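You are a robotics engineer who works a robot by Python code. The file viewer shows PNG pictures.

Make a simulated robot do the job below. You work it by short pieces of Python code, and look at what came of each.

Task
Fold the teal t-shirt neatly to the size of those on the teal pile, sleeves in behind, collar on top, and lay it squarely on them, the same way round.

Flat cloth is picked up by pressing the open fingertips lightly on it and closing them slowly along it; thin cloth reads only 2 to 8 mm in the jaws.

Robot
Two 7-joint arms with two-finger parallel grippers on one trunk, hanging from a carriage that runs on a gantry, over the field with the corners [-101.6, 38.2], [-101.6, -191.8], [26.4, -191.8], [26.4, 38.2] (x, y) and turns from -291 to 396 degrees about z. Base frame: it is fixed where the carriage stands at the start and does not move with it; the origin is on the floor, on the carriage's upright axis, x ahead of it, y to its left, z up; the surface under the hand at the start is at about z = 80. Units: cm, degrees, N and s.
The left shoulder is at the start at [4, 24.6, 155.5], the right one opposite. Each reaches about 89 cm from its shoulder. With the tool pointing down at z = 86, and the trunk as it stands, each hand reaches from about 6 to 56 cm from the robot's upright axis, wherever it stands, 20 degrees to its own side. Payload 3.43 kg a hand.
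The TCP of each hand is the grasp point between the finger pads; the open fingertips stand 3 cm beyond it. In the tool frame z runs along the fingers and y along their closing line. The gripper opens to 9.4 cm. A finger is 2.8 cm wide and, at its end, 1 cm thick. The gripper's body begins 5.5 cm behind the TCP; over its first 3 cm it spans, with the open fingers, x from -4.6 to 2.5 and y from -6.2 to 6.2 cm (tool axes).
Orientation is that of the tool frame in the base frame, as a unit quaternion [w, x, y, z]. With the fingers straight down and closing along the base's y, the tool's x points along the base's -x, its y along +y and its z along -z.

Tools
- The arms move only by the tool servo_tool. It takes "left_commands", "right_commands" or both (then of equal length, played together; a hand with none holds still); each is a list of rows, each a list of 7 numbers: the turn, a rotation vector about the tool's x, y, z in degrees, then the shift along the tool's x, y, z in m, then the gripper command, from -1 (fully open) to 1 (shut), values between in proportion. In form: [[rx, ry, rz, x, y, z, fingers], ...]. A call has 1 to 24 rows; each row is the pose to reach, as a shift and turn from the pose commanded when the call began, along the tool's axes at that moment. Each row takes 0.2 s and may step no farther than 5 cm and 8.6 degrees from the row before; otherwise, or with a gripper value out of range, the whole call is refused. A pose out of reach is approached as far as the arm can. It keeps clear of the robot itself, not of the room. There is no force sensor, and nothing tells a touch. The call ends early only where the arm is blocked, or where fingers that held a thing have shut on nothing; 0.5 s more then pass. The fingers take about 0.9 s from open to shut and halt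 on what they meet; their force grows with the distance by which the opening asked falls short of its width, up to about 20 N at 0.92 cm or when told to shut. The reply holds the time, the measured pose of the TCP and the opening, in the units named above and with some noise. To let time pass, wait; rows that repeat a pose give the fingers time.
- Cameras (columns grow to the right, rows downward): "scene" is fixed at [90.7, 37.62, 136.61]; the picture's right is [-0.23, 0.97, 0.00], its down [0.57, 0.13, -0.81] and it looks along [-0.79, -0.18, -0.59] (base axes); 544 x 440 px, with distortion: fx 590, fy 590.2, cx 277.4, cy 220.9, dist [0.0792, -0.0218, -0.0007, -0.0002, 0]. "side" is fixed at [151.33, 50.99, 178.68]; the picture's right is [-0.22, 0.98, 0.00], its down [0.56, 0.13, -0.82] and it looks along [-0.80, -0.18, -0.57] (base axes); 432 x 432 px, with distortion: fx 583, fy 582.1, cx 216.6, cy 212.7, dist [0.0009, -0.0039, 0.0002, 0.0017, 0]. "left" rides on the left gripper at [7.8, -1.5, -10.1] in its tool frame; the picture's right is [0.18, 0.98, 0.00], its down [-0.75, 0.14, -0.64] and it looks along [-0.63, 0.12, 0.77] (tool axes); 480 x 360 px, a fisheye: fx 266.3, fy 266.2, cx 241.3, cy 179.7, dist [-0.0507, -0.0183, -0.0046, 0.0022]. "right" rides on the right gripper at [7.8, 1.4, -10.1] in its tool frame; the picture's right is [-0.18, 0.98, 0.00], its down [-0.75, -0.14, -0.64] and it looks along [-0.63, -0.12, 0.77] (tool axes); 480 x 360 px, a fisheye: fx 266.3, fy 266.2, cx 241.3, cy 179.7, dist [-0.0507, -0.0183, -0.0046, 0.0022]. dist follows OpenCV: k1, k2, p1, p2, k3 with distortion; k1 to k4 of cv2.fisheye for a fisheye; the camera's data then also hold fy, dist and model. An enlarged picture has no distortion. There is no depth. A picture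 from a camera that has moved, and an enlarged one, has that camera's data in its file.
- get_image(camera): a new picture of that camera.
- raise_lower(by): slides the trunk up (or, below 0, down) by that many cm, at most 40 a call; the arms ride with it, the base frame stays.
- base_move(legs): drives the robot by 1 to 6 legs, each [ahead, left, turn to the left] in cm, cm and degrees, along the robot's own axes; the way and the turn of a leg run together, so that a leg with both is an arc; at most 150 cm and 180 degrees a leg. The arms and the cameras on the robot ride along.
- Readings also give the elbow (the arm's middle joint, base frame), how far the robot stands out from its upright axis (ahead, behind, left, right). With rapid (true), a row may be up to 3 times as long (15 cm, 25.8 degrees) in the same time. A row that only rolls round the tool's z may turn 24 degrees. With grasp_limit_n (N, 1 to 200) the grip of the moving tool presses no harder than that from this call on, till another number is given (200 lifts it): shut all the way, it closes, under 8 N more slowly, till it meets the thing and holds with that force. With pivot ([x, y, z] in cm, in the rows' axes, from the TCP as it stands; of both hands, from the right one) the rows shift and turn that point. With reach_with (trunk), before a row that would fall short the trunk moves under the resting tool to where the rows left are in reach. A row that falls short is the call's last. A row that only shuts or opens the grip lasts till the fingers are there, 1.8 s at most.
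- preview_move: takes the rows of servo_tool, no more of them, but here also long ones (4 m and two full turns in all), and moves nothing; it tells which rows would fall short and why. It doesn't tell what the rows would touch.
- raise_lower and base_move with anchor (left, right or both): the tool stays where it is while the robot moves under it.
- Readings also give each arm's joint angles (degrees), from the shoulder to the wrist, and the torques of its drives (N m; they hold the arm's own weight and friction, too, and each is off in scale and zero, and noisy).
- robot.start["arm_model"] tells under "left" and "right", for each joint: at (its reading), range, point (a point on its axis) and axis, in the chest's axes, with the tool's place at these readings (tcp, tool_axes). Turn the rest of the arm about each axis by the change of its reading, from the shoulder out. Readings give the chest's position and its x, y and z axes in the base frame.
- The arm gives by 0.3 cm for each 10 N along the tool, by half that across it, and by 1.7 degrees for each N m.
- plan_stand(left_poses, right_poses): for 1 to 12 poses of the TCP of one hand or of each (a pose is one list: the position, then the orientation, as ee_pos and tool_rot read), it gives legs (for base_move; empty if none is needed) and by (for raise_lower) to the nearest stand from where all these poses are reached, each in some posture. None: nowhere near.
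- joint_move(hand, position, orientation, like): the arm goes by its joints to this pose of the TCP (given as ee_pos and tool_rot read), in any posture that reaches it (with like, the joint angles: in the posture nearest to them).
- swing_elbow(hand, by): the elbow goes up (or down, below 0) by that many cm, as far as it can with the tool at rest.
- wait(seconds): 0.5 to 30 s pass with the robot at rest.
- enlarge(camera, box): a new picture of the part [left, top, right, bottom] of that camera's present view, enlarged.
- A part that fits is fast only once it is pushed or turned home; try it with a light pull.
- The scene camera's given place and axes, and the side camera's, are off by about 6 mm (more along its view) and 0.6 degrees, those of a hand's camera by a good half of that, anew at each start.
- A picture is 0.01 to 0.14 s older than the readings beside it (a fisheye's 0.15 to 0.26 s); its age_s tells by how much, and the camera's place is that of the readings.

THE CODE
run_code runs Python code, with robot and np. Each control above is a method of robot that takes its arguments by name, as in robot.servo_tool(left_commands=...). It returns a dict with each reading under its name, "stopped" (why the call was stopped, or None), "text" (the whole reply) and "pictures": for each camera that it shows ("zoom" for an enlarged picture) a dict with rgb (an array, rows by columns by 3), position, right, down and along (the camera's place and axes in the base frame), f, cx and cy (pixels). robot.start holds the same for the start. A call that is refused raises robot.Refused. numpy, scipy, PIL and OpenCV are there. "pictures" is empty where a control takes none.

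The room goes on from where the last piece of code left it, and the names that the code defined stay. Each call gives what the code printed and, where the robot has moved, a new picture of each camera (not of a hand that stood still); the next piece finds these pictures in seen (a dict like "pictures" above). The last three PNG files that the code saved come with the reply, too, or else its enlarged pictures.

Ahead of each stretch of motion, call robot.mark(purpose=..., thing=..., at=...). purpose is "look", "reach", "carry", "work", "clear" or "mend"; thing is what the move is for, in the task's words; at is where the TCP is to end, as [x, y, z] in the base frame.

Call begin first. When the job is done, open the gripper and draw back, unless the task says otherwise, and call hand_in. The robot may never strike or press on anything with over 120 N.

Request:
begin()

```text
The code runs in /workdir/runs/start0.
time: 0.0
left_ee_pos: [34.57, 43.83, 105.43]
left_tool_rot: [0.0, 0.0, 1.0, 0.0]
left_gripper_width: 9.41
left_joint angles: [-4.3, -3.2, 32.8, 105.0, -2.3, -99.7, -30.7]
left_joint torques: [8.03, 5.21, -1.1, 7.86, 0.04, -0.21, -0.05]
left_elbow: [4.1, 24.4, 121.4]
right_ee_pos: [38.62, 6.7, 113.92]
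right_tool_rot: [0.0, 0.0, 1.0, 0.0]
right_gripper_width: 9.41
right_joint angles: [12.2, -8.8, -43.5, 95.2, 6.2, -110.1, 38.3]
right_joint torques: [10.6, -10.39, -0.07, 8.61, 0.01, 0.08, 0.06]
right_elbow: [13.2, -17.3, 123.5]
trunk travel left (down, up): [-70.8, 7.3]
robot x, y, heading: [-0.13, 0.17, 0.2]
stands out: [44.0, 9.0, 50.0, 31.0]
chest position: [0.0, -0.0, 155.46]
chest axes: [[1.0, 0.0, 0.0], [0.0, 1.0, 0.0], [0.0, 0.0, 1.0]]
at 0 s; pictures: scene, right, left, side
```

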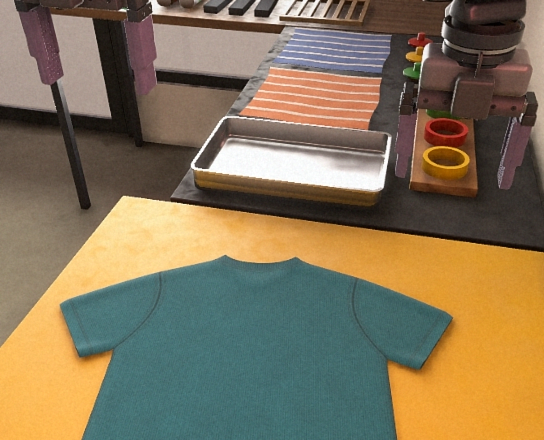

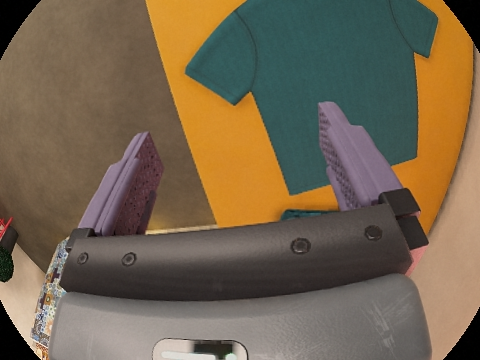

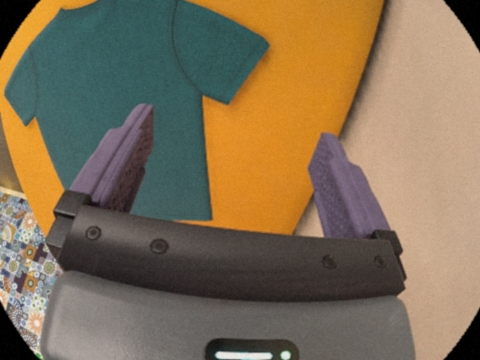

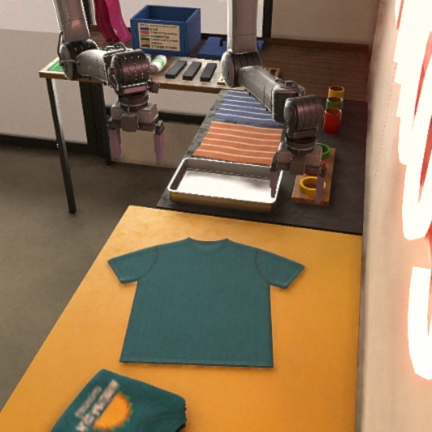

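```python
import numpy as np, cv2, json
from PIL import Image
print(robot.start.keys())
print(robot.start['text'] if 'text' in robot.start else '')
print(json.dumps(robot.start['arm_model'], default=str))
for k,v in robot.start['pictures'].items():
    print(k, {a:(b if a!='rgb' else b.shape) for a,b in v.items()})
r=robot.enlarge(camera='side', box=[20,330,220,432])
print(r['text'])
r=robot.enlarge(camera='side', box=[90,210,330,400])
r=robot.enlarge(camera='scene', box=[40,230,480,440])
```

```text
dict_keys(['stopped', 'text', 'time', 'left_ee_pos', 'left_tool_rot', 'left_gripper_width', 'left_joint angles', 'left_joint torques', 'left_elbow', 'right_ee_pos', 'right_tool_rot', 'right_gripper_width', 'right_joint angles', 'right_joint torques', 'right_elbow', 'trunk travel left (down, up)', 'robot x, y, heading', 'stands out', 'chest position', 'chest axes', 'pictures', 'arm_model'])
time: 0.0
left_ee_pos: [34.57, 43.83, 105.43]
left_tool_rot: [0.0, 0.0, 1.0, 0.0]
left_gripper_width: 9.41
left_joint angles: [-4.3, -3.2, 32.8, 105.0, -2.3, -99.7, -30.7]
left_joint torques: [8.03, 5.21, -1.1, 7.86, 0.04, -0.21, -0.05]
left_elbow: [4.1, 24.4, 121.4]
right_ee_pos: [38.62, 6.7, 113.92]
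right_tool_rot: [0.0, 0.0, 1.0, 0.0]
right_gripper_width: 9.41
right_joint angles: [12.2, -8.8, -43.5, 95.2, 6.2, -110.1, 38.3]
right_joint torques: [10.6, -10.39, -0.07, 8.61, 0.01, 0.08, 0.06]
right_elbow: [13.2, -17.3, 123.5]
trunk travel left (down, up): [-70.8, 7.3]
robot x, y, heading: [-0.13, 0.17, 0.2]
stands out: [44.0, 9.0, 50.0, 31.0]
chest position: [0.0, -0.0, 155.46]
chest axes: [[1.0, 0.0, 0.0], [0.0, 1.0, 0.0], [0.0, 0.0, 1.0]]
{"left": {"at": [-4.27, -3.18, 32.8, 104.99, -2.3, -99.69, -30.67], "range": [[-66.0, 170.0], [-23.0, 147.0], [-147.0, 147.0], [2.0, 144.0], [-84.0, 84.0], [-115.0, 115.0], [-172.0, 172.0]], "point": [[4.0, 17.32, 0.0], [4.0, 24.62, 0.0], [3.24, 24.05, -10.12], [4.1, 24.43, -34.02], [27.95, 39.89, -32.34], [34.58, 43.82, -31.03], [34.57, 43.82, -36.53]], "axis": [[0.0, -1.0, 0.0], [0.9972, 0.0, -0.0745], [0.0743, 0.0555, 0.9957], [0.5436, -0.8393, 0.0062], [-0.1445, -0.0863, 0.9857], [0.5101, -0.8601, -0.0006], [0.0004, -0.0004, 1.0]], "slides": [false, false, false, false, false, false, false], "tcp": [34.57, 43.83, -50.03], "tool_axes": [[-1.0, 0.0001, 0.0004], [0.0001, 1.0, 0.0004], [-0.0004, 0.0004, -1.0]]}, "right": {"at": [12.15, -8.76, -43.54, 95.16, 6.25, -110.07, 38.32], "range": [[-66.0, 170.0], [-23.0, 147.0], [-147.0, 147.0], [2.0, 144.0], [-84.0, 84.0], [-115.0, 115.0], [-172.0, 172.0]], "point": [[4.0, -17.32, 0.0], [4.0, -24.62, 0.0], [6.12, -23.07, -9.82], [13.2, -17.33, -31.93], [32.86, 2.14, -25.22], [38.62, 6.7, -22.54], [38.62, 6.7, -28.04]], "axis": [[0.0, -1.0, 0.0], [-0.9776, 0.0, -0.2106], [0.2081, 0.1523, -0.9662], [0.6967, -0.7164, 0.0371], [0.269, 0.2129, -0.9393], [0.6202, -0.7844, -0.0002], [-0.0001, 0.0001, -1.0]], "slides": [false, false, false, false, false, false, false], "tcp": [38.62, 6.7, -41.54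], "tool_axes": [[-1.0, -0.0002, 0.0001], [-0.0002, 1.0, 0.0001], [-0.0001, 0.0001, -1.0]]}}
scene {'position': array([ 90.7 ,  37.62, 136.61]), 'right': array([-0.2264,  0.974 ,  0.    ]), 'down': array([ 0.5705,  0.1326, -0.8105]), 'along': array([-0.7895, -0.1835, -0.5857]), 'f': 590.0, 'cx': 277.4, 'cy': 220.9, 'fy': 590.2, 'dist': array([ 0.0792, -0.0218, -0.0007, -0.0002,  0.    ]), 'model': 'radial', 'age_s': 0.068, 'rgb': (440, 544, 3)}
right {'position': array([ 30.82,   8.15, 124.07]), 'right': array([ 0.1832,  0.983 , -0.0013]), 'down': array([ 0.7545, -0.1398,  0.6412]), 'along': array([ 0.6302, -0.1185, -0.7674]), 'f': 266.3, 'cx': 241.3, 'cy': 179.7, 'fy': 266.2, 'dist': array([-0.0507, -0.0183, -0.0046,  0.0022]), 'model': 'fisheye', 'age_s': 0.174, 'rgb': (360, 480, 3)}
left {'position': array([ 26.79,  42.36, 115.55]), 'right': array([-1.848e-01,  9.828e-01, -3.000e-04]), 'down': array([0.7545, 0.1421, 0.6407]), 'along': array([ 0.6297,  0.1182, -0.7678]), 'f': 266.3, 'cx': 241.3, 'cy': 179.7, 'fy': 266.2, 'dist': array([-0.0507, -0.0183, -0.0046,  0.0022]), 'model': 'fisheye', 'age_s': 0.203, 'rgb': (360, 480, 3)}
side {'position': array([151.33,  50.99, 178.68]), 'right': array([-0.2196,  0.9756,  0.    ]), 'down': array([ 0.5571,  0.1254, -0.8209]), 'along': array([-0.8009, -0.1803, -0.5711]), 'f': 583.0, 'cx': 216.6, 'cy': 212.7, 'fy': 582.1, 'dist': array([ 0.0009, -0.0039,  0.0002,  0.0017,  0.    ]), 'model': 'radial', 'age_s': 0.087, 'rgb': (432, 432, 3)}
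2.16 times; it has an f, cx and cy of its own
at 0 s; pictures: 002_zoom.png, 003_zoom.png, 004_zoom.png
```

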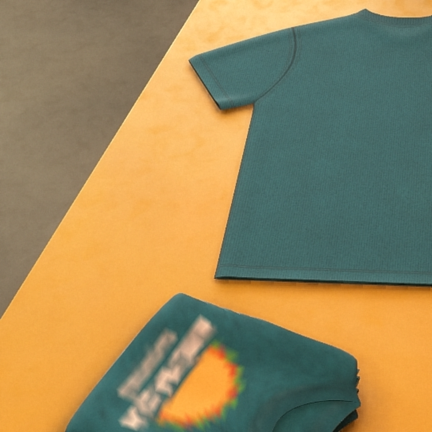

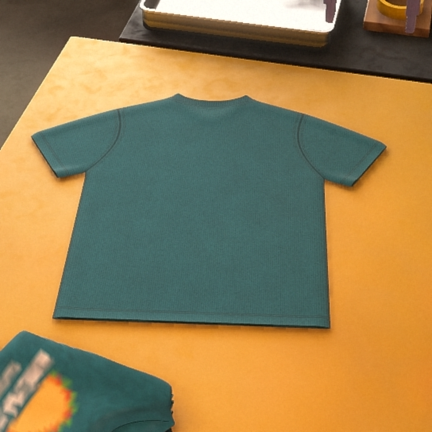

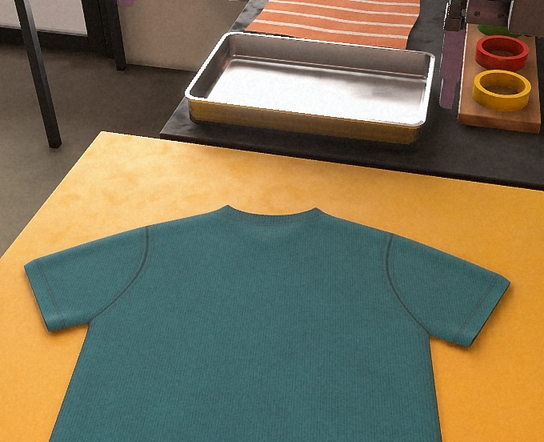

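```python
def proj(cam, P):
    P=np.asarray(P,float).reshape(-1,3)
    d=P-cam['position']
    R=np.array([cam['right'],cam['down'],cam['along']])
    c=d@R.T
    fx=cam['f']; fy=cam.get('fy',fx)
    model=cam.get('model',None); dist=cam.get('dist',None)
    x=c[:,0]/c[:,2]; y=c[:,1]/c[:,2]
    if model=='fisheye':
        r=np.hypot(c[:,0],c[:,1]); th=np.arctan2(r,c[:,2])
        k=dist; thd=th*(1+k[0]*th**2+k[1]*th**4+k[2]*th**6+k[3]*th**8)
        xd=thd*c[:,0]/np.maximum(r,1e-9); yd=thd*c[:,1]/np.maximum(r,1e-9)
        bad=th>1.45
        xd[bad]=-99; yd[bad]=-99
    elif model=='radial':
        k1,k2,p1,p2,k3=dist; r2=x*x+y*y
        s=1+k1*r2+k2*r2**2+k3*r2**3
        xd=x*s+2*p1*x*y+p2*(r2+2*x*x); yd=y*s+p1*(r2+2*y*y)+2*p2*x*y
        bad=(r2>1.2)|(c[:,2]<=0); xd[bad]=-99; yd[bad]=-99
    else:
        xd,yd=x,y
    return np.stack([fx*xd+cam['cx'],fy*yd+cam['cy']],1)
def ray(cam,uv):
    uv=np.asarray(uv,float).reshape(-1,2)
    fx=cam['f']; fy=cam.get('fy',fx)
    xd=(uv[:,0]-cam['cx'])/fx; yd=(uv[:,1]-cam['cy'])/fy
    model=cam.get('model',None); dist=cam.get('dist',None)
    if model=='fisheye':
        thd=np.hypot(xd,yd); th=thd.copy(); k=dist
        for _ in range(30):
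            th=thd/(1+k[0]*th**2+k[1]*th**4+k[2]*th**6+k[3]*th**8)
        c=np.stack([np.sin(th)*xd/np.maximum(thd,1e-9),np.sin(th)*yd/np.maximum(thd,1e-9),np.cos(th)],1)
    elif model=='radial':
        K=np.eye(3)
        u=cv2.undistortPoints(np.stack([xd,yd],1).reshape(-1,1,2),K,np.array(dist,float)).reshape(-1,2)
        c=np.c_[u,np.ones(len(u))]
    else:
        c=np.stack([xd,yd,np.ones(len(xd))],1)
    R=np.array([cam['right'],cam['down'],cam['along']])
    d=c@R
    return d/np.linalg.norm(d,axis=1,keepdims=True)
def unproj(cam,uv,z=80):
    d=ray(cam,uv); t=(z-cam['position'][2])/d[:,2]
    return cam['position']+d*t[:,None]
def ortho(cam,x0,x1,y0,y1,z=80,s=8,grid=True,name=None):
    # picture rows = x (down = +x), cols = y (right=+y)
    xs=np.arange(x0,x1,1/s); ys=np.arange(y0,y1,1/s)
    X,Y=np.meshgrid(xs,ys,indexing='ij')
    uv=proj(cam,np.stack([X.ravel(),Y.ravel(),np.full(X.size,z)],1)).astype(np.float32)
    im=cv2.remap(np.ascontiguousarray(cam['rgb']),uv[:,0].reshape(X.shape),uv[:,1].reshape(X.shape),cv2.INTER_CUBIC)
    if grid:
        ov=im.copy()
        for x in range(int(np.ceil(x0/5)*5),int(x1),5):
            cv2.line(ov,(0,int((x-x0)*s)),(im.shape[1],int((x-x0)*s)),(255,255,255),1)
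        for y in range(int(np.ceil(y0/5)*5),int(y1),5):
            cv2.line(ov,(int((y-y0)*s),0),(int((y-y0)*s),im.shape[0]),(255,255,255),1)
        im=cv2.addWeighted(im,0.75,ov,0.25,0)
        for x in range(int(np.ceil(x0/5)*5),int(x1),5):
            cv2.putText(im,str(x),(2,int((x-x0)*s)+4),cv2.FONT_HERSHEY_SIMPLEX,0.4,(255,255,255),1)
        for y in range(int(np.ceil(y0/5)*5),int(y1),5):
            cv2.putText(im,str(y),(int((y-y0)*s)-8,12),cv2.FONT_HERSHEY_SIMPLEX,0.4,(255,255,255),1)
    if name: Image.fromarray(im).save(name)
    return im
P0=robot.start['pictures']
ortho(P0['side'],10,105,-15,60,name='o1.png');
ortho(P0['scene'],10,105,-15,60,name='o2.png');
ortho(P0['right'],10,105,-15,60,name='o3.png');
```

```text
at 0 s; pictures: o1.png, o2.png, o3.png
```

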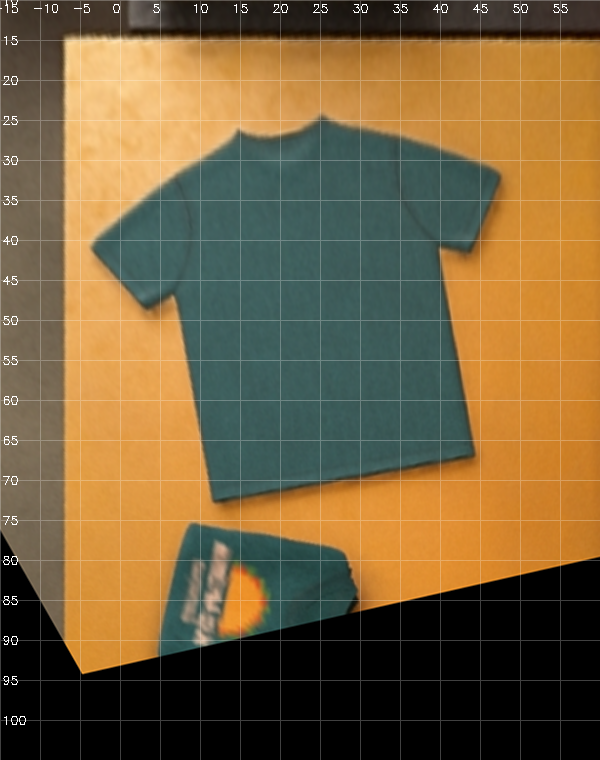

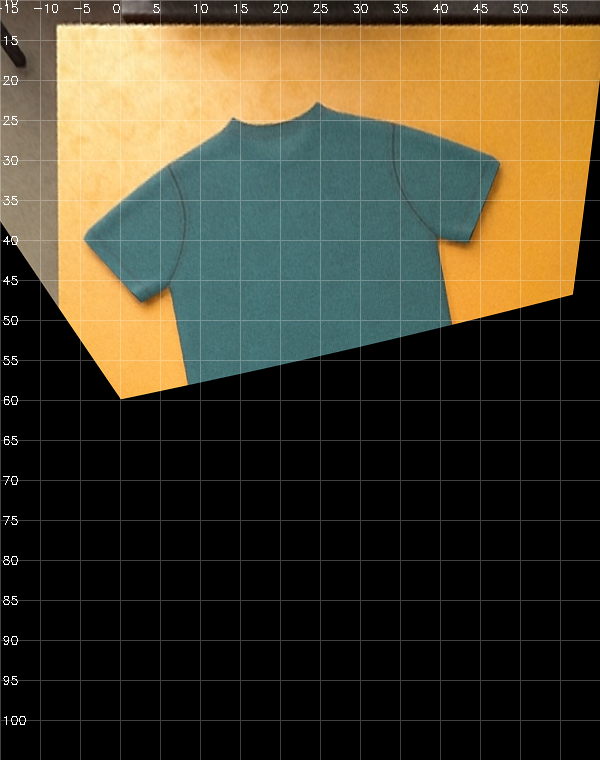

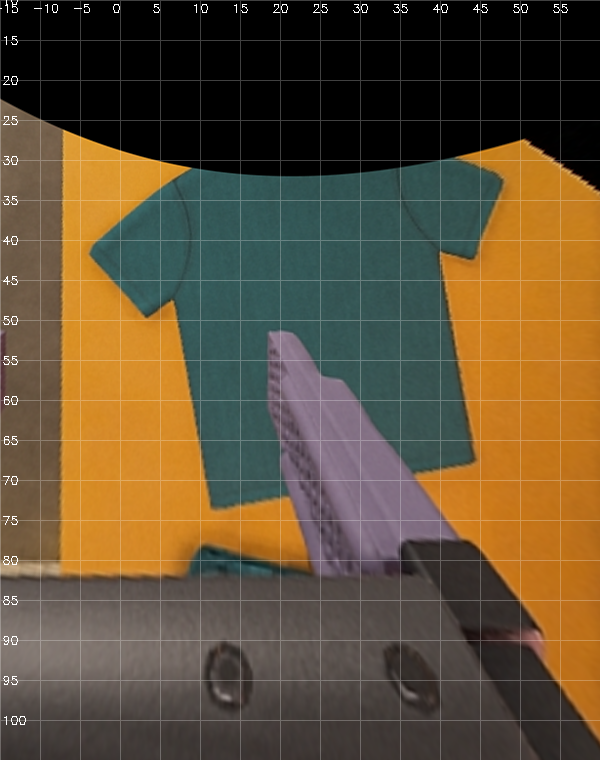

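```python
r=robot.enlarge(camera='side', box=[110,352,190,432]); Z1=r['pictures']['zoom']
r=robot.enlarge(camera='side', box=[45,352,125,432]); Z2=r['pictures']['zoom']
r=robot.enlarge(camera='right', box=[265,180,345,240]); Z3=r['pictures']['zoom']
print({a:(b if a!='rgb' else b.shape) for a,b in Z1.items()})
```

```text
{'position': array([151.33,  50.99, 178.68]), 'right': array([-0.2196,  0.9756,  0.    ]), 'down': array([ 0.5571,  0.1254, -0.8209]), 'along': array([-0.8009, -0.1803, -0.5711]), 'f': 3141.9, 'cx': 575.7, 'cy': -752.1, 'age_s': 0.087, 'rgb': (432, 432, 3)}
at 0 s; pictures: 005_zoom.png, 006_zoom.png, 007_zoom.png
```

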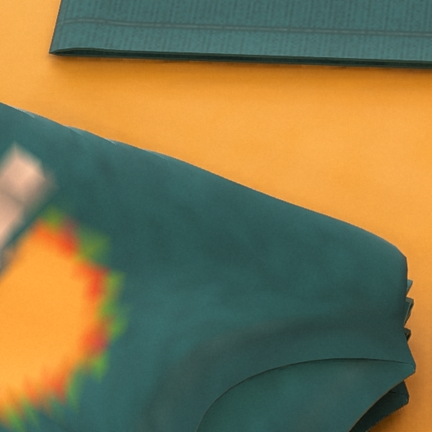

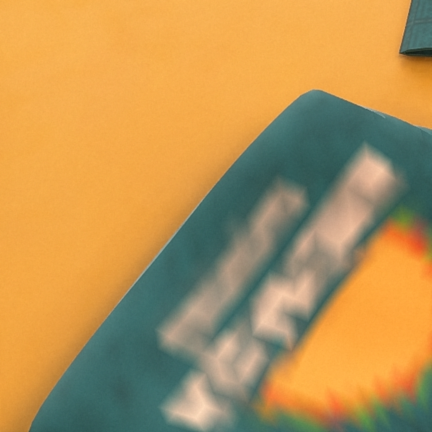

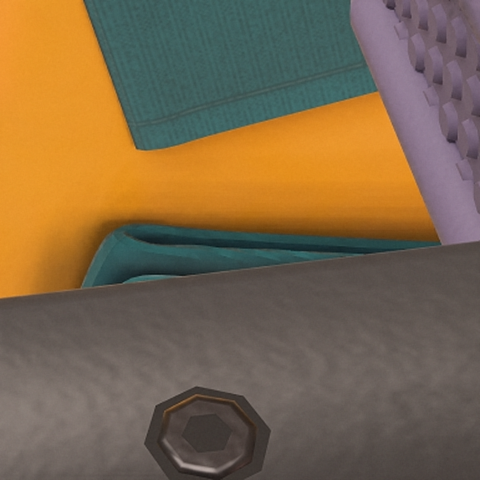

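```python
a=ortho(P0['left'],10,105,-15,80,z=80.5,s=6)
b=ortho(P0['side'],10,105,-15,80,z=80.5,s=6)
Image.fromarray(np.hstack([a,b])).save('o1.png')
r=robot.enlarge(camera='side', box=[260,60,400,200])
r2=robot.enlarge(camera='side', box=[40,0,300,200])
Image.fromarray(np.hstack([r['pictures']['zoom']['rgb'],r2['pictures']['zoom']['rgb']])).save('o2.png')
```

```text
at 0 s; pictures: o1.png, o2.png
```

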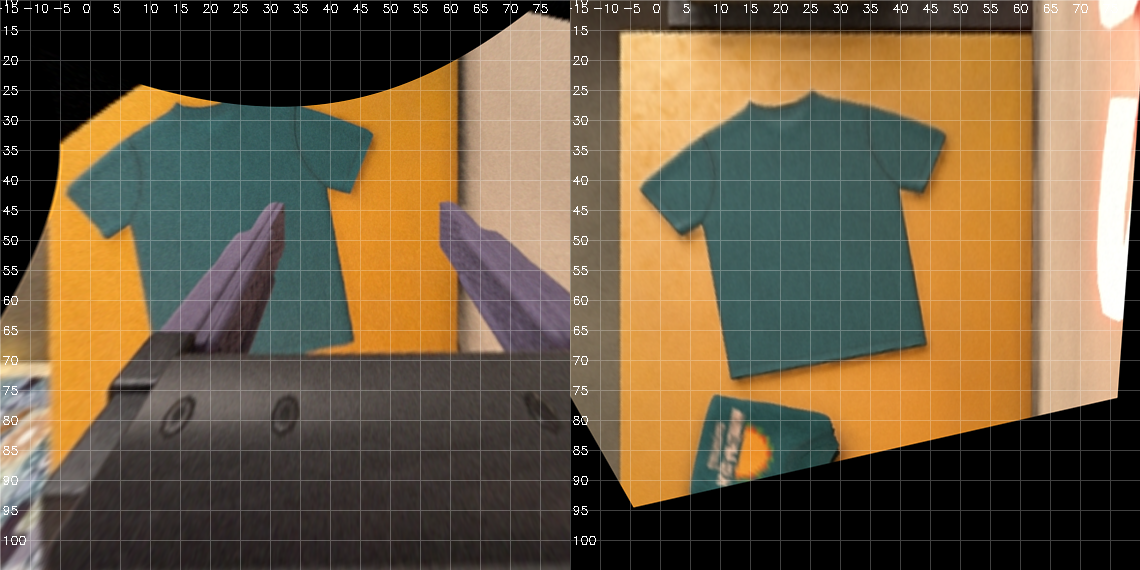

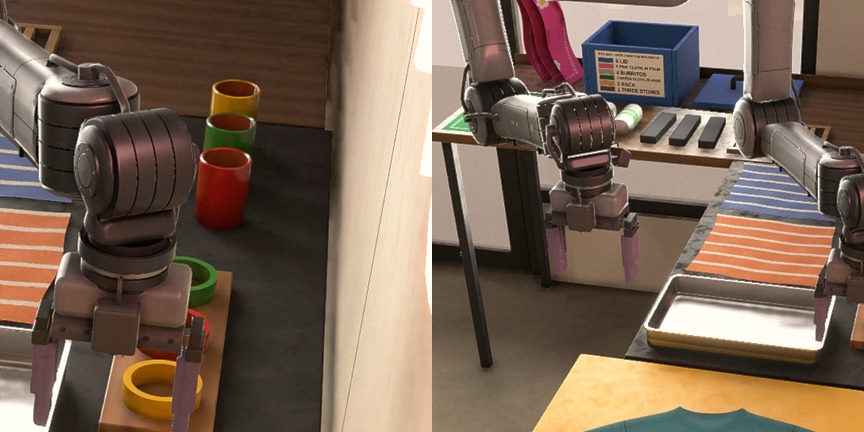

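```python
from scipy.spatial.transform import Rotation as Rot, Slerp
from scipy.optimize import least_squares
AM=robot.start['arm_model']
def rodr(a,t):
    K=np.array([[0,-a[2],a[1]],[a[2],0,-a[0]],[-a[1],a[0],0]])
    return np.eye(3)+np.sin(t)*K+(1-np.cos(t))*K@K
def fk(h,q):
    m=AM[h]; R=np.eye(3); t=np.zeros(3); pts=[]
    for i in range(7):
        a=np.array(m['axis'][i]); a=a/np.linalg.norm(a); p=np.array(m['point'][i])
        pts.append(R@p+t)
        Ri=rodr(a,np.radians(q[i]-m['at'][i]))
        t=R@(p-Ri@p)+t; R=R@Ri
    return R@np.array(m['tcp'])+t, R@np.array(m['tool_axes']).T, np.array(pts)
def Rz(d): return rodr(np.array([0,0,1.]),np.radians(d))
def ik(h,p,R,stand,q0=None,w=0.002):
    bx,by,hd,cz=stand
    Rb=Rz(hd); pc=Rb.T@(np.array(p)-np.array([bx,by,cz])); Rc=Rb.T@R
    m=AM[h]; lo,hi=np.array(m['range']).T
    q0=np.array(m['at']) if q0 is None else np.array(q0)
    mid=(lo+hi)/2; half=(hi-lo)/2
    def f(q):
        t,Rt,_=fk(h,q)
        return np.r_[t-pc,Rot.from_matrix(Rt@Rc.T).as_rotvec()*30,0.3*((q-mid)/half)**3,w*(q-q0)]
    s=least_squares(f,np.clip(q0,lo+1,hi-1),bounds=(lo,hi),max_nfev=80)
    t,Rt,pts=fk(h,s.x)
    err=np.linalg.norm(f(s.x)[:6])
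    return s.x,err,(Rb@np.vstack([pts,t]).T).T+np.array([bx,by,cz])
RD=np.diag([-1.,1,-1])
def toolR(yaw,tilt=0,tiltdir=0):
    # yaw: direction the hand camera looks toward; the hand's top leans by tilt toward azimuth tiltdir
    ax=np.array([-np.sin(np.radians(tiltdir)),np.cos(np.radians(tiltdir)),0])
    return rodr(ax,np.radians(tilt))@Rz(yaw)@RD
ANG=10.1; O=np.array([25.8,20.1])
def S(u,v,z):
    c,s=np.cos(np.radians(ANG)),np.sin(np.radians(ANG))
    return np.array([O[0]+c*u-s*v,O[1]+s*u+c*v,z])
def segd(a,b,c,d):
    ts=np.linspace(0,1,15)[:,None]
    A=a+(b-a)*ts; B=c+(d-c)*ts
    return np.min(np.linalg.norm(A[:,None]-B[None],axis=2))
def clear(pl,pr):
    sl=[(pl[1],pl[3]),(pl[3],pl[5]),(pl[5],pl[7])]; sr=[(pr[1],pr[3]),(pr[3],pr[5]),(pr[5],pr[7])]
    return min(segd(*a,*b) for a in sl for b in sr)
def evalstand(st,seq):
    ql=qr=None
    for (pl,Rl,pr,Rr) in seq:
        ql,el,Pl=ik('left',pl,Rl,st,ql); qr,er,Pr=ik('right',pr,Rr,st,qr)
        print('  L',ql.round(0),round(el,2),'elb',Pl[3].round(0),'| R',qr.round(0),round(er,2),'elb',Pr[3].round(0),'clr',round(clear(Pl,Pr),1))
def sidefold(sg,w=9.3,tilt=30):
    out=[]
    for f in (0,0.5,1):
        r=[]
        for u,va in ((13,22),(42.5,13.5)):
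            a=va-w
            p=S(u,sg*(w+a*np.cos(np.pi*f)),80+a*np.sin(np.pi*f)*0.85+2*f)
            R=toolR(ANG,tilt*f,ANG-90*sg)
            r+=[p-3*R[:,2],R]
        out.append(r)
    return out
np.set_printoptions(linewidth=200,suppress=True)
for st in [(26,-5,65,140),(26,-12,65,138),(26,0,60,145),(26,5,70,145),(26,5,85,145)]:
    print(st); evalstand(st,sidefold(-1)); evalstand(st,sidefold(1))
```

```text
(26, -5, 65, 140)
  L [ -1.   2. -79.  90.   8. -89.  16.] 0.0 elb [  7.   8. 106.] | R [-10.  -2.   9.  99.  16. -88.  30.] 0.0 elb [ 48. -14. 106.] clr 13.9
  L [  -9.   -2.  -48.  112.   21. -110.  -27.] 0.01 elb [  7.   5. 106.] | R [   2.   11.  -10.   93.   15. -107.   49.] 0.0 elb [ 57. -10. 107.] clr 24.9
  L [   1.  -15.  -14.   81.   30. -107.  -69.] 0.0 elb [ 16.   8. 108.] | R [  19.    8.  -22.   66.   12. -110.   58.] 0.0 elb [ 59.  -1. 109.] clr 30.0
  L [ 12.  -2. -13.  74. -17. -86. -25.] 0.0 elb [ 11.  17. 108.] | R [ 31.  -4.  -8.  47.  -3. -78.  67.] 0.0 elb [ 56.   7. 113.] clr 30.3
  L [   7.   12.  -47.  109.   -5. -103.   -3.] 0.0 elb [  3.  17. 107.] | R [ 14.  -2.   5.  78. -34. -78.  85.] 0.0 elb [ 54.  -2. 108.] clr 25.7
  L [  24.   10.  -93.   93.   -6. -100.   40.] 0.0 elb [  9.  22. 109.] | R [  2.   9.   3.  84. -46. -52.  98.] 0.0 elb [ 57. -10. 107.] clr 21.3
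(26, -12, 65, 138)
  L [ -1.   4. -68.  96.   3. -92.  10.] 0.0 elb [  6.   2. 104.] | R [ -1.   1.   2.  92.  19. -92.  34.] 0.0 elb [ 52. -16. 104.] clr 16.7
  L [  -5.   -6.  -38.  110.   17. -115.  -33.] 0.01 elb [ 10.  -0. 104.] | R [  14.    8.  -14.   83.   16. -109.   50.] 0.0 elb [ 58. -11. 106.] clr 25.4
  L [  11.  -15.   -8.   74.   27. -110.  -69.] 0.0 elb [ 18.   7. 107.] | R [  32.    2.  -23.   49.   13. -108.   56.] 0.0 elb [ 59.  -1. 111.] clr 30.0
  L [ 23.  -2.  -8.  63. -20. -85. -27.] 0.0 elb [ 13.  16. 108.] | R [ 54.  -9.  -6.  11.  -0. -64.  66.] 0.91 elb [ 57.  10. 121.] clr 30.4
  L [  10.    9.  -37.  105.   -5. -103.  -14.] 0.0 elb [  6.  11. 105.] | R [ 26.  -1.  -1.  64. -33. -75.  89.] 0.0 elb [ 57.  -3. 109.] clr 26.9
  L [ 25.  14. -85.  95.  -2. -98.  29.] 0.0 elb [  7.  17. 108.] | R [ 13.   7.  -1.  75. -43. -54.  99.] 0.0 elb [ 58. -11. 106.] clr 22.5
(26, 0, 60, 145)
  L [ -4.  -3. -83.  78.  22. -79.  11.] 0.0 elb [ 10.  12. 111.] | R [-12.  -1.  12.  92. -11. -80.  49.] 0.0 elb [ 48. -13. 111.] clr 14.4
  L [-15.   1. -50. 108.  24. -99. -25.] 0.0 elb [  5.   9. 112.] | R [ -1.   8.  -8.  89.  -1. -99.  58.] 0.0 elb [ 54.  -9. 111.] clr 23.8
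  L [ -7. -18.  -7.  81.  24. -98. -65.] 0.0 elb [ 16.  10. 113.] | R [  16.    6.  -22.   62.    3. -103.   64.] 0.0 elb [ 58.   0. 113.] clr 30.0
  L [  4.   2. -15.  77. -15. -80. -20.] 0.0 elb [  9.  20. 111.] | R [ 29.  -4. -13.  42.  -7. -71.  69.] 0.0 elb [ 56.   9. 117.] clr 30.3
  L [  4.  18. -54. 109.  -7. -98.  11.] 0.0 elb [  2.  24. 112.] | R [ 11.   3.  -4.  74. -36. -69.  89.] 0.0 elb [ 55.  -1. 112.] clr 26.0
  L [ 21.   6. -98.  84.  -5. -97.  49.] 0.0 elb [ 12.  26. 113.] | R [  1.  12.  -5.  79. -40. -43.  94.] 0.0 elb [ 57.  -9. 112.] clr 22.2
(26, 5, 70, 145)
  L [ -5.  -7. -93.  72.  23. -78.  10.] 0.0 elb [ 10.  12. 112.] | R [-23.  -3.  31.  99. -38. -75.  67.] 0.0 elb [ 47.  -9. 113.] clr 13.5
  L [-14.   0. -61. 105.  20. -98. -19.] 0.0 elb [  4.  10. 112.] | R [-16.   4.  14. 101. -20. -97.  67.] 0.0 elb [ 51.  -7. 112.] clr 22.0
  L [-11. -19. -18.  80.  13. -96. -54.] 0.0 elb [ 14.  10. 113.] | R [  -2.   11.   -5.   81.   -8. -105.   71.] 0.0 elb [ 57.   0. 112.] clr 29.8
  L [  5.  -0. -29.  75. -13. -80. -19.] 0.0 elb [  8.  22. 112.] | R [  9.   0.   0.  70.  -1. -79.  60.] 0.0 elb [ 53.   8. 112.] clr 29.9
  L [ 10.  13. -67. 106.  -6. -99.  13.] 0.0 elb [  2.  25. 112.] | R [ -4.   0.  15.  91. -42. -72.  86.] 0.0 elb [ 52.   0. 111.] clr 24.1
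  L [  21.   -2. -107.   79.   -6.  -96.   50.] 0.0 elb [ 12.  26. 113.] | R [-16.  12.  12.  91. -43. -41.  95.] 0.0 elb [ 56.  -8. 112.] clr 21.3
(26, 5, 85, 145)
  L [ -6.  -7. -99.  71.  23. -78.   1.] 0.0 elb [  9.   7. 112.] | R [-33.  -2.  42. 101. -54. -65.  89.] 0.01 elb [ 51. -10. 115.] clr 17.0
  L [ -12.   -3.  -67.  100.   17. -100.  -25.] 0.0 elb [  6.   5. 112.] | R [-23.  -6.  36. 107. -34. -95.  72.] 0.0 elb [ 48.  -4. 113.] clr 19.8
  L [ -5. -20. -26.  69.   3. -96. -47.] 0.0 elb [ 15.  10. 114.] | R [ -15.    8.   15.   90.  -15. -104.   74.] 0.0 elb [ 56.   1. 112.] clr 29.6
  L [ 15.  -8. -40.  61. -15. -76. -19.] 0.0 elb [  9.  21. 113.] | R [ -2.  -1.  18.  83.   1. -81.  56.] 0.0 elb [ 51.   9. 111.] clr 29.4
  L [ 13.   6. -74.  98.  -7. -96.   5.] 0.0 elb [  2.  20. 112.] | R [-13.  -2.  34.  99. -52. -69.  94.] 0.01 elb [ 51.   2. 111.] clr 23.4
  L [  22.   -7. -115.   76.   -4.  -92.   42.] 0.0 elb [ 10.  22. 114.] | R [-29.   8.  27.  98. -44. -36.  96.] 0.0 elb [ 56.  -7. 114.] clr 21.6
at 0 s; pictures: none, as the robot has not moved
```

```python
CMD={}; GR={'left':9.4,'right':9.4}; LAST=robot.start; LOG=[]
def qR(q): return Rot.from_quat([q[1],q[2],q[3],q[0]]).as_matrix()
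def Rq(R):
    q=Rot.from_matrix(R).as_quat(); return [float(q[3]),float(q[0]),float(q[1]),float(q[2])]
def sync(r,hands=('left','right')):
    for h in hands: CMD[h]=(np.array(r[h+'_ee_pos'],float),qR(r[h+'_tool_rot']))
sync(robot.start)
def gcmd(g): return float(np.clip(1-2*g/9.4,-1,1))
def rows(h,path):
    p0,R0=CMD[h]; out=[]
    for p,R,g in path:
        out.append([float(x) for x in np.r_[np.degrees(Rot.from_matrix(R0.T@R).as_rotvec()),R0.T@(np.array(p)-p0)/100,gcmd(g)]])
    return out
def show(r):
    for h in ('left','right'):
        if h+'_ee_pos' in r:
            e=np.array(r[h+'_ee_pos'])-CMD[h][0]
            er=np.degrees(Rot.from_matrix(qR(r[h+'_tool_rot'])@CMD[h][1].T).as_rotvec())
            print(h,r[h+'_ee_pos'],'err',e.round(2),er.round(1),'w',r[h+'_gripper_width'],'q',r[h+'_joint angles'],'tq',r[h+'_joint torques'],'elb',r[h+'_elbow'])
    print('t',r.get('time'),'stopped',r.get('stopped'),'base',r.get('robot x, y, heading'),'chest',r.get('chest position'))
def run(L=None,Rr=None,quiet=False,**kw):
    global LAST
    n=len(L if L is not None else Rr)
    k=int(np.ceil(n/24)); m=int(np.ceil(n/k))
    for i in range(0,n,m):
        a={}
        if L is not None: a['left_commands']=rows('left',L[i:i+m])
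        if Rr is not None: a['right_commands']=rows('right',Rr[i:i+m])
        r=robot.servo_tool(**a,**kw); LAST=r; LOG.append(r)
        for h,P in (('left',L),('right',Rr)):
            if P is not None:
                p,R,g=P[i:i+m][-1]; CMD[h]=(np.array(p,float),R); GR[h]=g
        if r['stopped'] or 'short' in r['text']:
            print('!!',r['text']); show(r); return r
    if not quiet: show(r)
    return r
def prev(L=None,Rr=None):
    a={}
    n=len(L if L is not None else Rr)
    idx=np.unique(np.linspace(0,n-1,min(n,24)).round().astype(int))
    if L is not None: a['left_commands']=rows('left',[L[i] for i in idx])
    if Rr is not None: a['right_commands']=rows('right',[Rr[i] for i in idx])
    print(robot.preview_move(**a)['text'])
def ease(t): return 0.5*t+0.5*(3*t*t-2*t**3)
def slerp(R0,R1,t): return Rot.from_rotvec(Rot.from_matrix(R1@R0.T).as_rotvec()*t).as_matrix()@R0
def bez(pts,t):
    pts=[np.array(p,float) for p in pts]
    while len(pts)>1: pts=[a+(b-a)*t for a,b in zip(pts[:-1],pts[1:])]
    return pts[0]
def seg(start,p,R,g,n,via=(),e=ease):
    p0,R0,g0=start
    return [(bez([p0,*via,p],e(i/n)),slerp(R0,R,e(i/n)),g0+(g-g0)*i/n) for i in range(1,n+1)]
def cur(h): return (CMD[h][0],CMD[h][1],GR[h])
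def steps(h,path):
    P=[cur(h)]+list(path)
    return (round(max(np.linalg.norm(a[0]-b[0]) for a,b in zip(P,P[1:])),2),round(max(np.degrees(Rot.from_matrix(a[1].T@b[1]).magnitude()) for a,b in zip(P,P[1:])),2))
def leg(r,x,y,hd):
    bx,by,bh=r['robot x, y, heading']
    D=Rz(-bh)[:2,:2]@np.array([x-bx,y-by]); th=np.radians(hd-bh)
    if abs(th)>1e-3: D=Rz(-np.degrees(th)/2)[:2,:2]@D*(th/2)/np.sin(th/2)
    return [float(D[0]),float(D[1]),float(hd-bh)]
Rp=seg(cur('right'),[41,-26,114],toolR(-58),9.4,10)
print(steps('right',Rp)); prev(Rr=Rp)
robot.mark(purpose='reach',thing='teal t-shirt, hem corner',at=[67,21,114])
r=run(Rr=Rp)
lg=leg(r,25.5,-5,65); print(lg)
r=robot.base_move(legs=[lg],anchor='left'); LAST=r
print(r['text'])
```

```text
(np.float64(4.07), np.float64(7.19))
every row is in reach
left [34.57, 43.85, 105.44] err [0.   0.02 0.01] [0. 0. 0.] w 9.41 q [-4.3, -3.2, 32.8, 105.0, -2.3, -99.7, -30.7] tq [7.67, 5.37, -1.17, 7.96, 0.01, -0.21, -0.03] elb [4.1, 24.4, 121.4]
right [40.98, -25.98, 114.03] err [-0.02  0.02  0.03] [ 0.3 -0.   0.3] w 9.41 q [0.1, 9.2, -8.2, 113.8, 23.6, -114.2, 44.3] tq [9.58, 2.14, 1.14, 8.2, -0.08, 0.15, 0.13] elb [7.2, -29.6, 122.0]
t 2.5 stopped None base [-0.13, 0.17, 0.2] chest [0.0, 0.01, 155.46]
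[19.84762145758134, -19.16962452638624, 64.8]
time: 12.1
left_ee_pos: [34.62, 44.08, 105.44]
left_tool_rot: [-0.001, 0.001, 1.0, 0.0]
left_gripper_width: 9.41
left_joint angles: [10.9, -4.4, -9.6, 85.8, -18.5, -97.8, -36.2]
left_joint torques: [13.8, -3.73, -1.79, 8.3, 0.05, -0.28, -0.04]
left_elbow: [11.9, 16.3, 122.9]
right_ee_pos: [66.65, 20.97, 114.02]
right_tool_rot: [-0.001, -0.058, 0.998, 0.002]
right_gripper_width: 9.41
right_joint angles: [0.1, 9.4, -8.3, 113.8, 23.7, -114.2, 44.8]
right_joint torques: [9.48, 1.14, 1.41, 8.18, 0.01, 0.11, 0.08]
right_elbow: [55.5, -11.2, 122.0]
trunk travel left (down, up): [-70.8, 7.3]
robot x, y, heading: [25.89, -4.88, 64.7]
stands out: [54.0, 9.0, 31.0, 36.0]
chest position: [25.61, -4.99, 155.46]
chest axes: [[0.4269, 0.9043, 0.0], [-0.9043, 0.4269, 0.0], [0.0, 0.0, 1.0]]
at 12 s; pictures: scene, right, side
```

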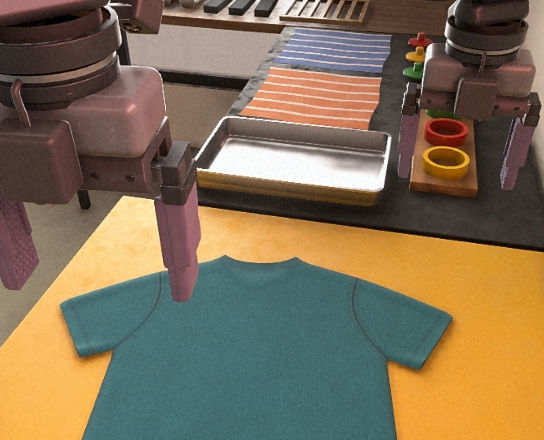

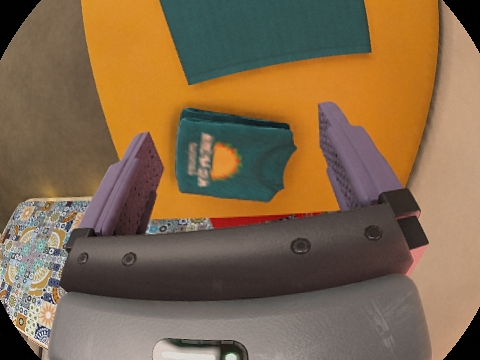

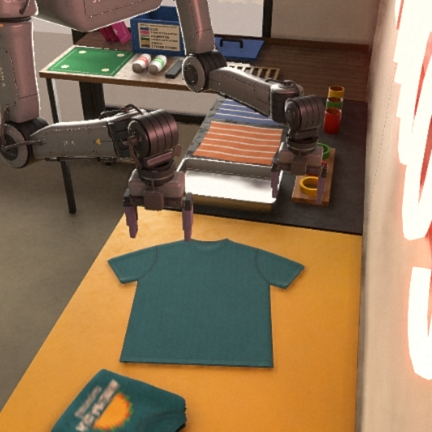

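```python
sync(LAST)
PR1=seen['right']
ZP=robot.enlarge(camera='right', box=[160,95,310,215])['pictures']['zoom']
Image.fromarray(cv2.resize(ZP['rgb'],None,fx=2,fy=2,interpolation=cv2.INTER_CUBIC)).save('z1.png')
ZS=robot.enlarge(camera='side', box=[45,290,195,432])['pictures']['zoom']
Image.fromarray(cv2.resize(ZS['rgb'],None,fx=2,fy=2,interpolation=cv2.INTER_CUBIC)).save('z2.png')
ims=[]
for z in (83,84,85):
    ims.append(np.vstack([ortho(ZP,74,104,2,36,z=z,s=12),ortho(ZS,74,104,2,36,z=z,s=12)]))
Image.fromarray(np.hstack(ims)).save('o1.png')
```

```text
at 12 s; pictures: z1.png, z2.png, o1.png
```

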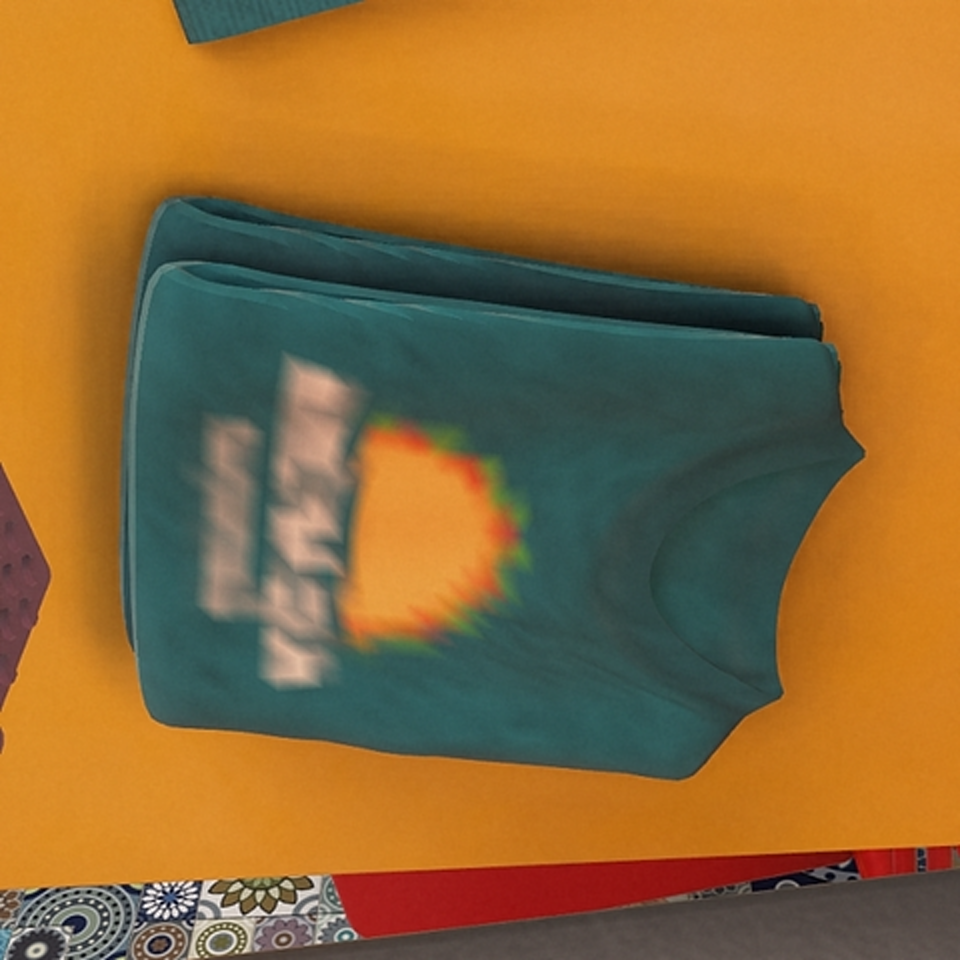

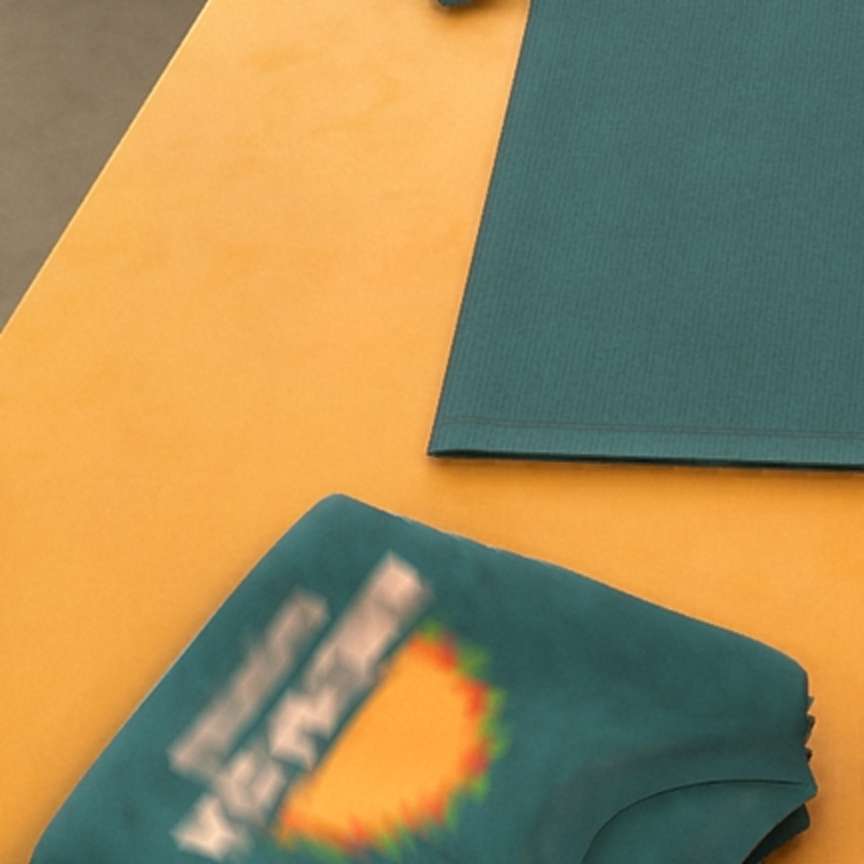

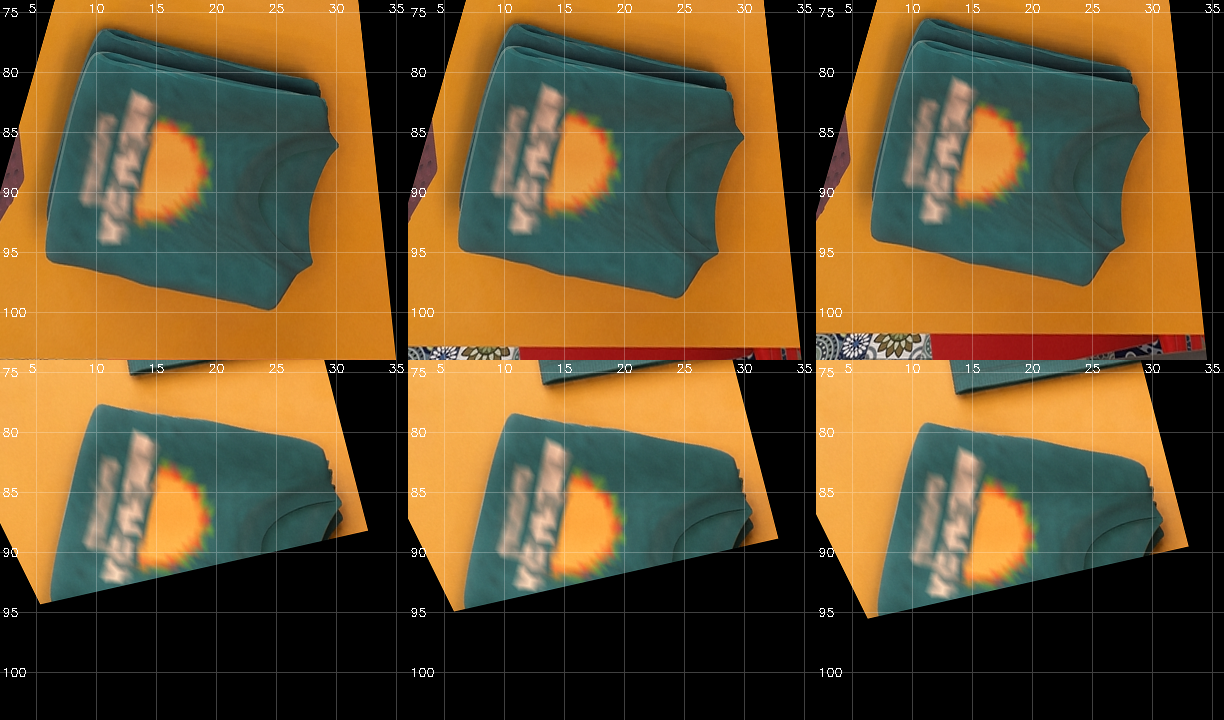

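```python
def tri(obs):
    A=np.zeros((3,3)); b=np.zeros(3); rs=[]
    for cam,uv in obs:
        d=ray(cam,[uv])[0]; M=np.eye(3)-np.outer(d,d); A+=M; b+=M@cam['position']; rs.append((M,cam['position']))
    p=np.linalg.solve(A,b)
    return p.round(2),[round(float(np.linalg.norm(M@(p-c))),2) for M,c in rs]
h2=lambda u,v:((u+0.5)/2-0.5,(v+0.5)/2-0.5)
print('hem corner',tri([(ZP,h2(190,43)),(ZS,h2(429,454))]))
print('text corner',tri([(ZP,h2(289,355)),(ZS,h2(392,552))]))
print('text corner2',tri([(ZP,h2(205,608)),(ZS,h2(170,758))]))
print('sun',tri([(ZP,h2(345,640)),(ZS,h2(277,838))]))
print('collar pt',tri([(ZP,h2(865,455)),(ZS,h2(817,790))]))
for nm,uv,z in [('near fold',(165,268),83.6),('far fold',(150,718),83.6),('near sh',(834,345),82.8),('far sh',(690,779),82.8),('col near',(865,455),82.8),('col far',(783,695),82.8),('mid fold',(135,480),83.4),('bottom near fold',(170,198),80.6),('bottom near sh',(815,302),80.5)]:
    print(nm,unproj(ZP,[h2(*uv)],z).round(2))
def mask_teal(im):
    im=im.astype(float); return ((im[...,1]-im[...,0])>8)&(im[...,2]-im[...,0]>5)
def orthoS(cam,u0,u1,v0,v1,z,s=12,name=None,grid=True,F=None):
    us=np.arange(u0,u1,1/s); vs=np.arange(v0,v1,1/s)
    U,V=np.meshgrid(us,vs,indexing='ij')
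    O_,A_=F if F is not None else (O,ANG)
    c,sn=np.cos(np.radians(A_)),np.sin(np.radians(A_))
    uv=proj(cam,np.stack([(O_[0]+c*U-sn*V).ravel(),(O_[1]+sn*U+c*V).ravel(),np.full(U.size,z)],1)).astype(np.float32)
    im=cv2.remap(np.ascontiguousarray(cam['rgb']),uv[:,0].reshape(U.shape),uv[:,1].reshape(U.shape),cv2.INTER_CUBIC)
    if grid:
        ov=im.copy()
        for x in range(int(np.ceil(u0/5)*5),int(u1),5): cv2.line(ov,(0,int((x-u0)*s)),(im.shape[1],int((x-u0)*s)),(255,255,255),1)
        for y in range(int(np.ceil(v0/5)*5),int(v1),5): cv2.line(ov,(int((y-v0)*s),0),(int((y-v0)*s),im.shape[0]),(255,255,255),1)
        im=cv2.addWeighted(im,0.78,ov,0.22,0)
        for x in range(int(np.ceil(u0/5)*5),int(u1),5): cv2.putText(im,str(x),(2,int((x-u0)*s)+4),cv2.FONT_HERSHEY_SIMPLEX,0.4,(255,255,255),1)
        for y in range(int(np.ceil(v0/5)*5),int(v1),5): cv2.putText(im,str(y),(int((y-v0)*s)-8,12),cv2.FONT_HERSHEY_SIMPLEX,0.4,(255,255,255),1)
    if name: Image.fromarray(im).save(name)
    return im
def toS(p):
    c,s=np.cos(np.radians(ANG)),np.sin(np.radians(ANG)); d=np.asarray(p)[...,:2]-O
    return np.stack([c*d[...,0]+s*d[...,1],-s*d[...,0]+c*d[...,1]],-1)
PL1=robot.get_image(camera='left')['pictures']['left']
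for nm,cam in (('right',PR1),('left',PL1),('right0',P0['right']),('side',P0['side']),('scene',P0['scene'])):
    im=orthoS(cam,-5,48,-30,30,80.4,s=10,grid=False); m=mask_teal(im)
    o=[]
    for u in (11,13,15,25,35,43):
        row=np.where(m[int((u+5)*10)])[0]
        o.append((u,)+((round(row[0]/10-30,1),round(row[-1]/10-30,1)) if len(row) else ()))
    print(nm,[tuple(float(x) for x in t) for t in o])
    o=[]
    for v in (-14,-9,-5,0,5,9,14):
        col=np.where(m[:,int((v+30)*10)])[0]
        o.append((v,)+((round(col[0]/10-5,1),round(col[-1]/10-5,1)) if len(col) else ()))
    print('   ',[tuple(float(x) for x in t) for t in o])
orthoS(PL1,-5,48,-30,30,80.4,name='o1.png');
```

```text
hem corner (array([73.09, 11.61, 80.36]), [0.21, 0.21])
text corner (array([80.66, 13.51, 84.3 ]), [0.18, 0.18])
text corner2 (array([89.91,  9.2 , 83.86]), [0.21, 0.21])
sun (array([91.79, 13.6 , 83.56]), [0.32, 0.32])
collar pt (array([85.99, 30.33, 83.16]), [0.16, 0.16])
near fold [[78.15 10.19 83.6 ]]
far fold [[94.88  6.03 83.6 ]]
near sh [[82.35 29.08 82.8 ]]
far sh [[100.   24.8  82.8]]
col near [[86.28 30.25 82.8 ]]
col far [[96.1  28.06 82.8 ]]
mid fold [[85.2   7.68 83.4 ]]
bottom near fold [[77.41  9.97 80.6 ]]
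bottom near sh [[82.14 28.84 80.5 ]]
right [(11.0,), (13.0,), (15.0,), (25.0,), (35.0, -16.6, 16.0), (43.0, -16.6, 15.9)]
    [(-14.0, 29.4, 44.8), (-9.0, 31.2, 44.8), (-5.0, 32.4, 44.8), (0.0, 33.5, 44.8), (5.0, 34.2, 44.8), (9.0, 34.6, 44.8), (14.0, 34.7, 44.8)]
left [(11.0, -25.5, 25.0), (13.0, -25.6, 24.1), (15.0, -24.4, 22.9), (25.0, -16.4, 15.9), (35.0, -16.3, 15.8), (43.0, -0.7, 15.8)]
    [(-14.0, 4.5, 36.0), (-9.0, 2.4, 31.6), (-5.0, 1.2, 28.4), (0.0, 2.0, 43.8), (5.0, 2.5, 44.9), (9.0, 3.5, 44.4), (14.0, 4.4, 44.4)]
right0 [(11.0, -25.8, 24.9), (13.0, -25.1, 24.5), (15.0, -23.8, 23.2), (25.0, -16.7, 15.9), (35.0, -16.6, 15.8), (43.0, -16.6, 15.7)]
    [(-14.0, 4.2, 44.8), (-9.0, 4.0, 44.8), (-5.0, 5.2, 24.8), (0.0, 6.3, 31.5), (5.0, 7.0, 38.8), (9.0, 7.4, 44.8), (14.0, 7.6, 44.8)]
side [(11.0, -25.1, 25.0), (13.0, -24.5, 24.5), (15.0, -23.3, 23.2), (25.0, -16.2, 16.1), (35.0, -16.2, 16.2), (43.0, -16.2, 16.2)]
    [(-14.0, 5.0, 44.7), (-9.0, 2.9, 44.8), (-5.0, 1.0, 44.7), (0.0, 2.2, 44.7), (5.0, 1.1, 44.7), (9.0, 2.9, 44.8), (14.0, 5.0, 44.7)]
scene [(11.0, -25.8, 25.0), (13.0, -24.5, 23.8), (15.0, -23.2, 22.6), (25.0, -16.8, 16.4), (35.0,), (43.0,)]
    [(-14.0, 2.7, 29.9), (-9.0, 0.6, 29.7), (-5.0, -0.9, 29.5), (0.0, 0.2, 29.3), (5.0, -1.3, 29.0), (9.0, 0.8, 28.8), (14.0, 2.9, 28.5)]
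at 12 s; pictures: o1.png
```

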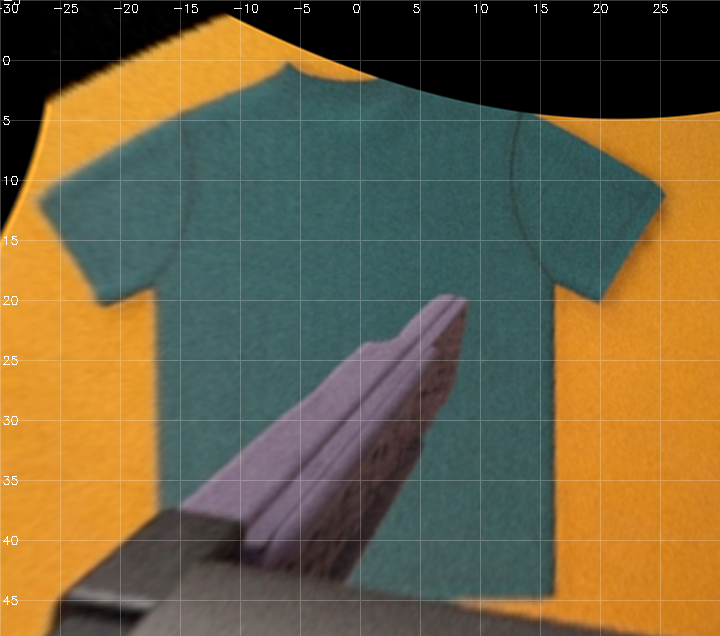

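```python
O=S(0,-0.35,0)[:2]
robot.mark(purpose='reach',thing='teal t-shirt, left sleeve and hem corner',at=[float(x) for x in S(43.2,14.5,83.3)])
r=robot.raise_lower(by=-16); LAST=r; sync(r); show(r)
Rg=toolR(ANG)
L=seg(cur('left'),S(13.6,21.4,85.5),Rg,4.0,9)
Rr=seg(cur('right'),S(43.2,14.5,85.5),Rg,3.1,9,via=[S(43.2,13,93)])
print(steps('left',L),steps('right',Rr)); prev(L,Rr)
PRa=robot.get_image(camera='right')['pictures']['right']; PLa=robot.get_image(camera='left')['pictures']['left']
```

```text
left [34.62, 44.07, 89.51] err [0. 0. 0.] [0. 0. 0.] w 9.41 q [10.9, -4.4, -9.4, 85.8, -19.2, -97.8, -35.7] tq [14.62, -3.03, -1.68, 7.82, 0.03, -0.13, -0.1] elb [11.9, 16.3, 107.0]
right [66.65, 20.98, 98.11] err [0. 0. 0.] [0. 0. 0.] w 9.41 q [0.1, 9.4, -8.3, 113.8, 23.6, -114.3, 44.9] tq [9.14, 1.13, 1.3, 7.97, 0.09, 0.16, 0.05] elb [55.5, -11.2, 106.0]
t 14.6 stopped None base [25.89, -4.87, 64.7] chest [25.61, -4.98, 139.5]
(np.float64(0.58), np.float64(1.4)) (np.float64(3.92), np.float64(0.48))
every row is in reach
at 15 s; pictures: scene, right, left, side
```

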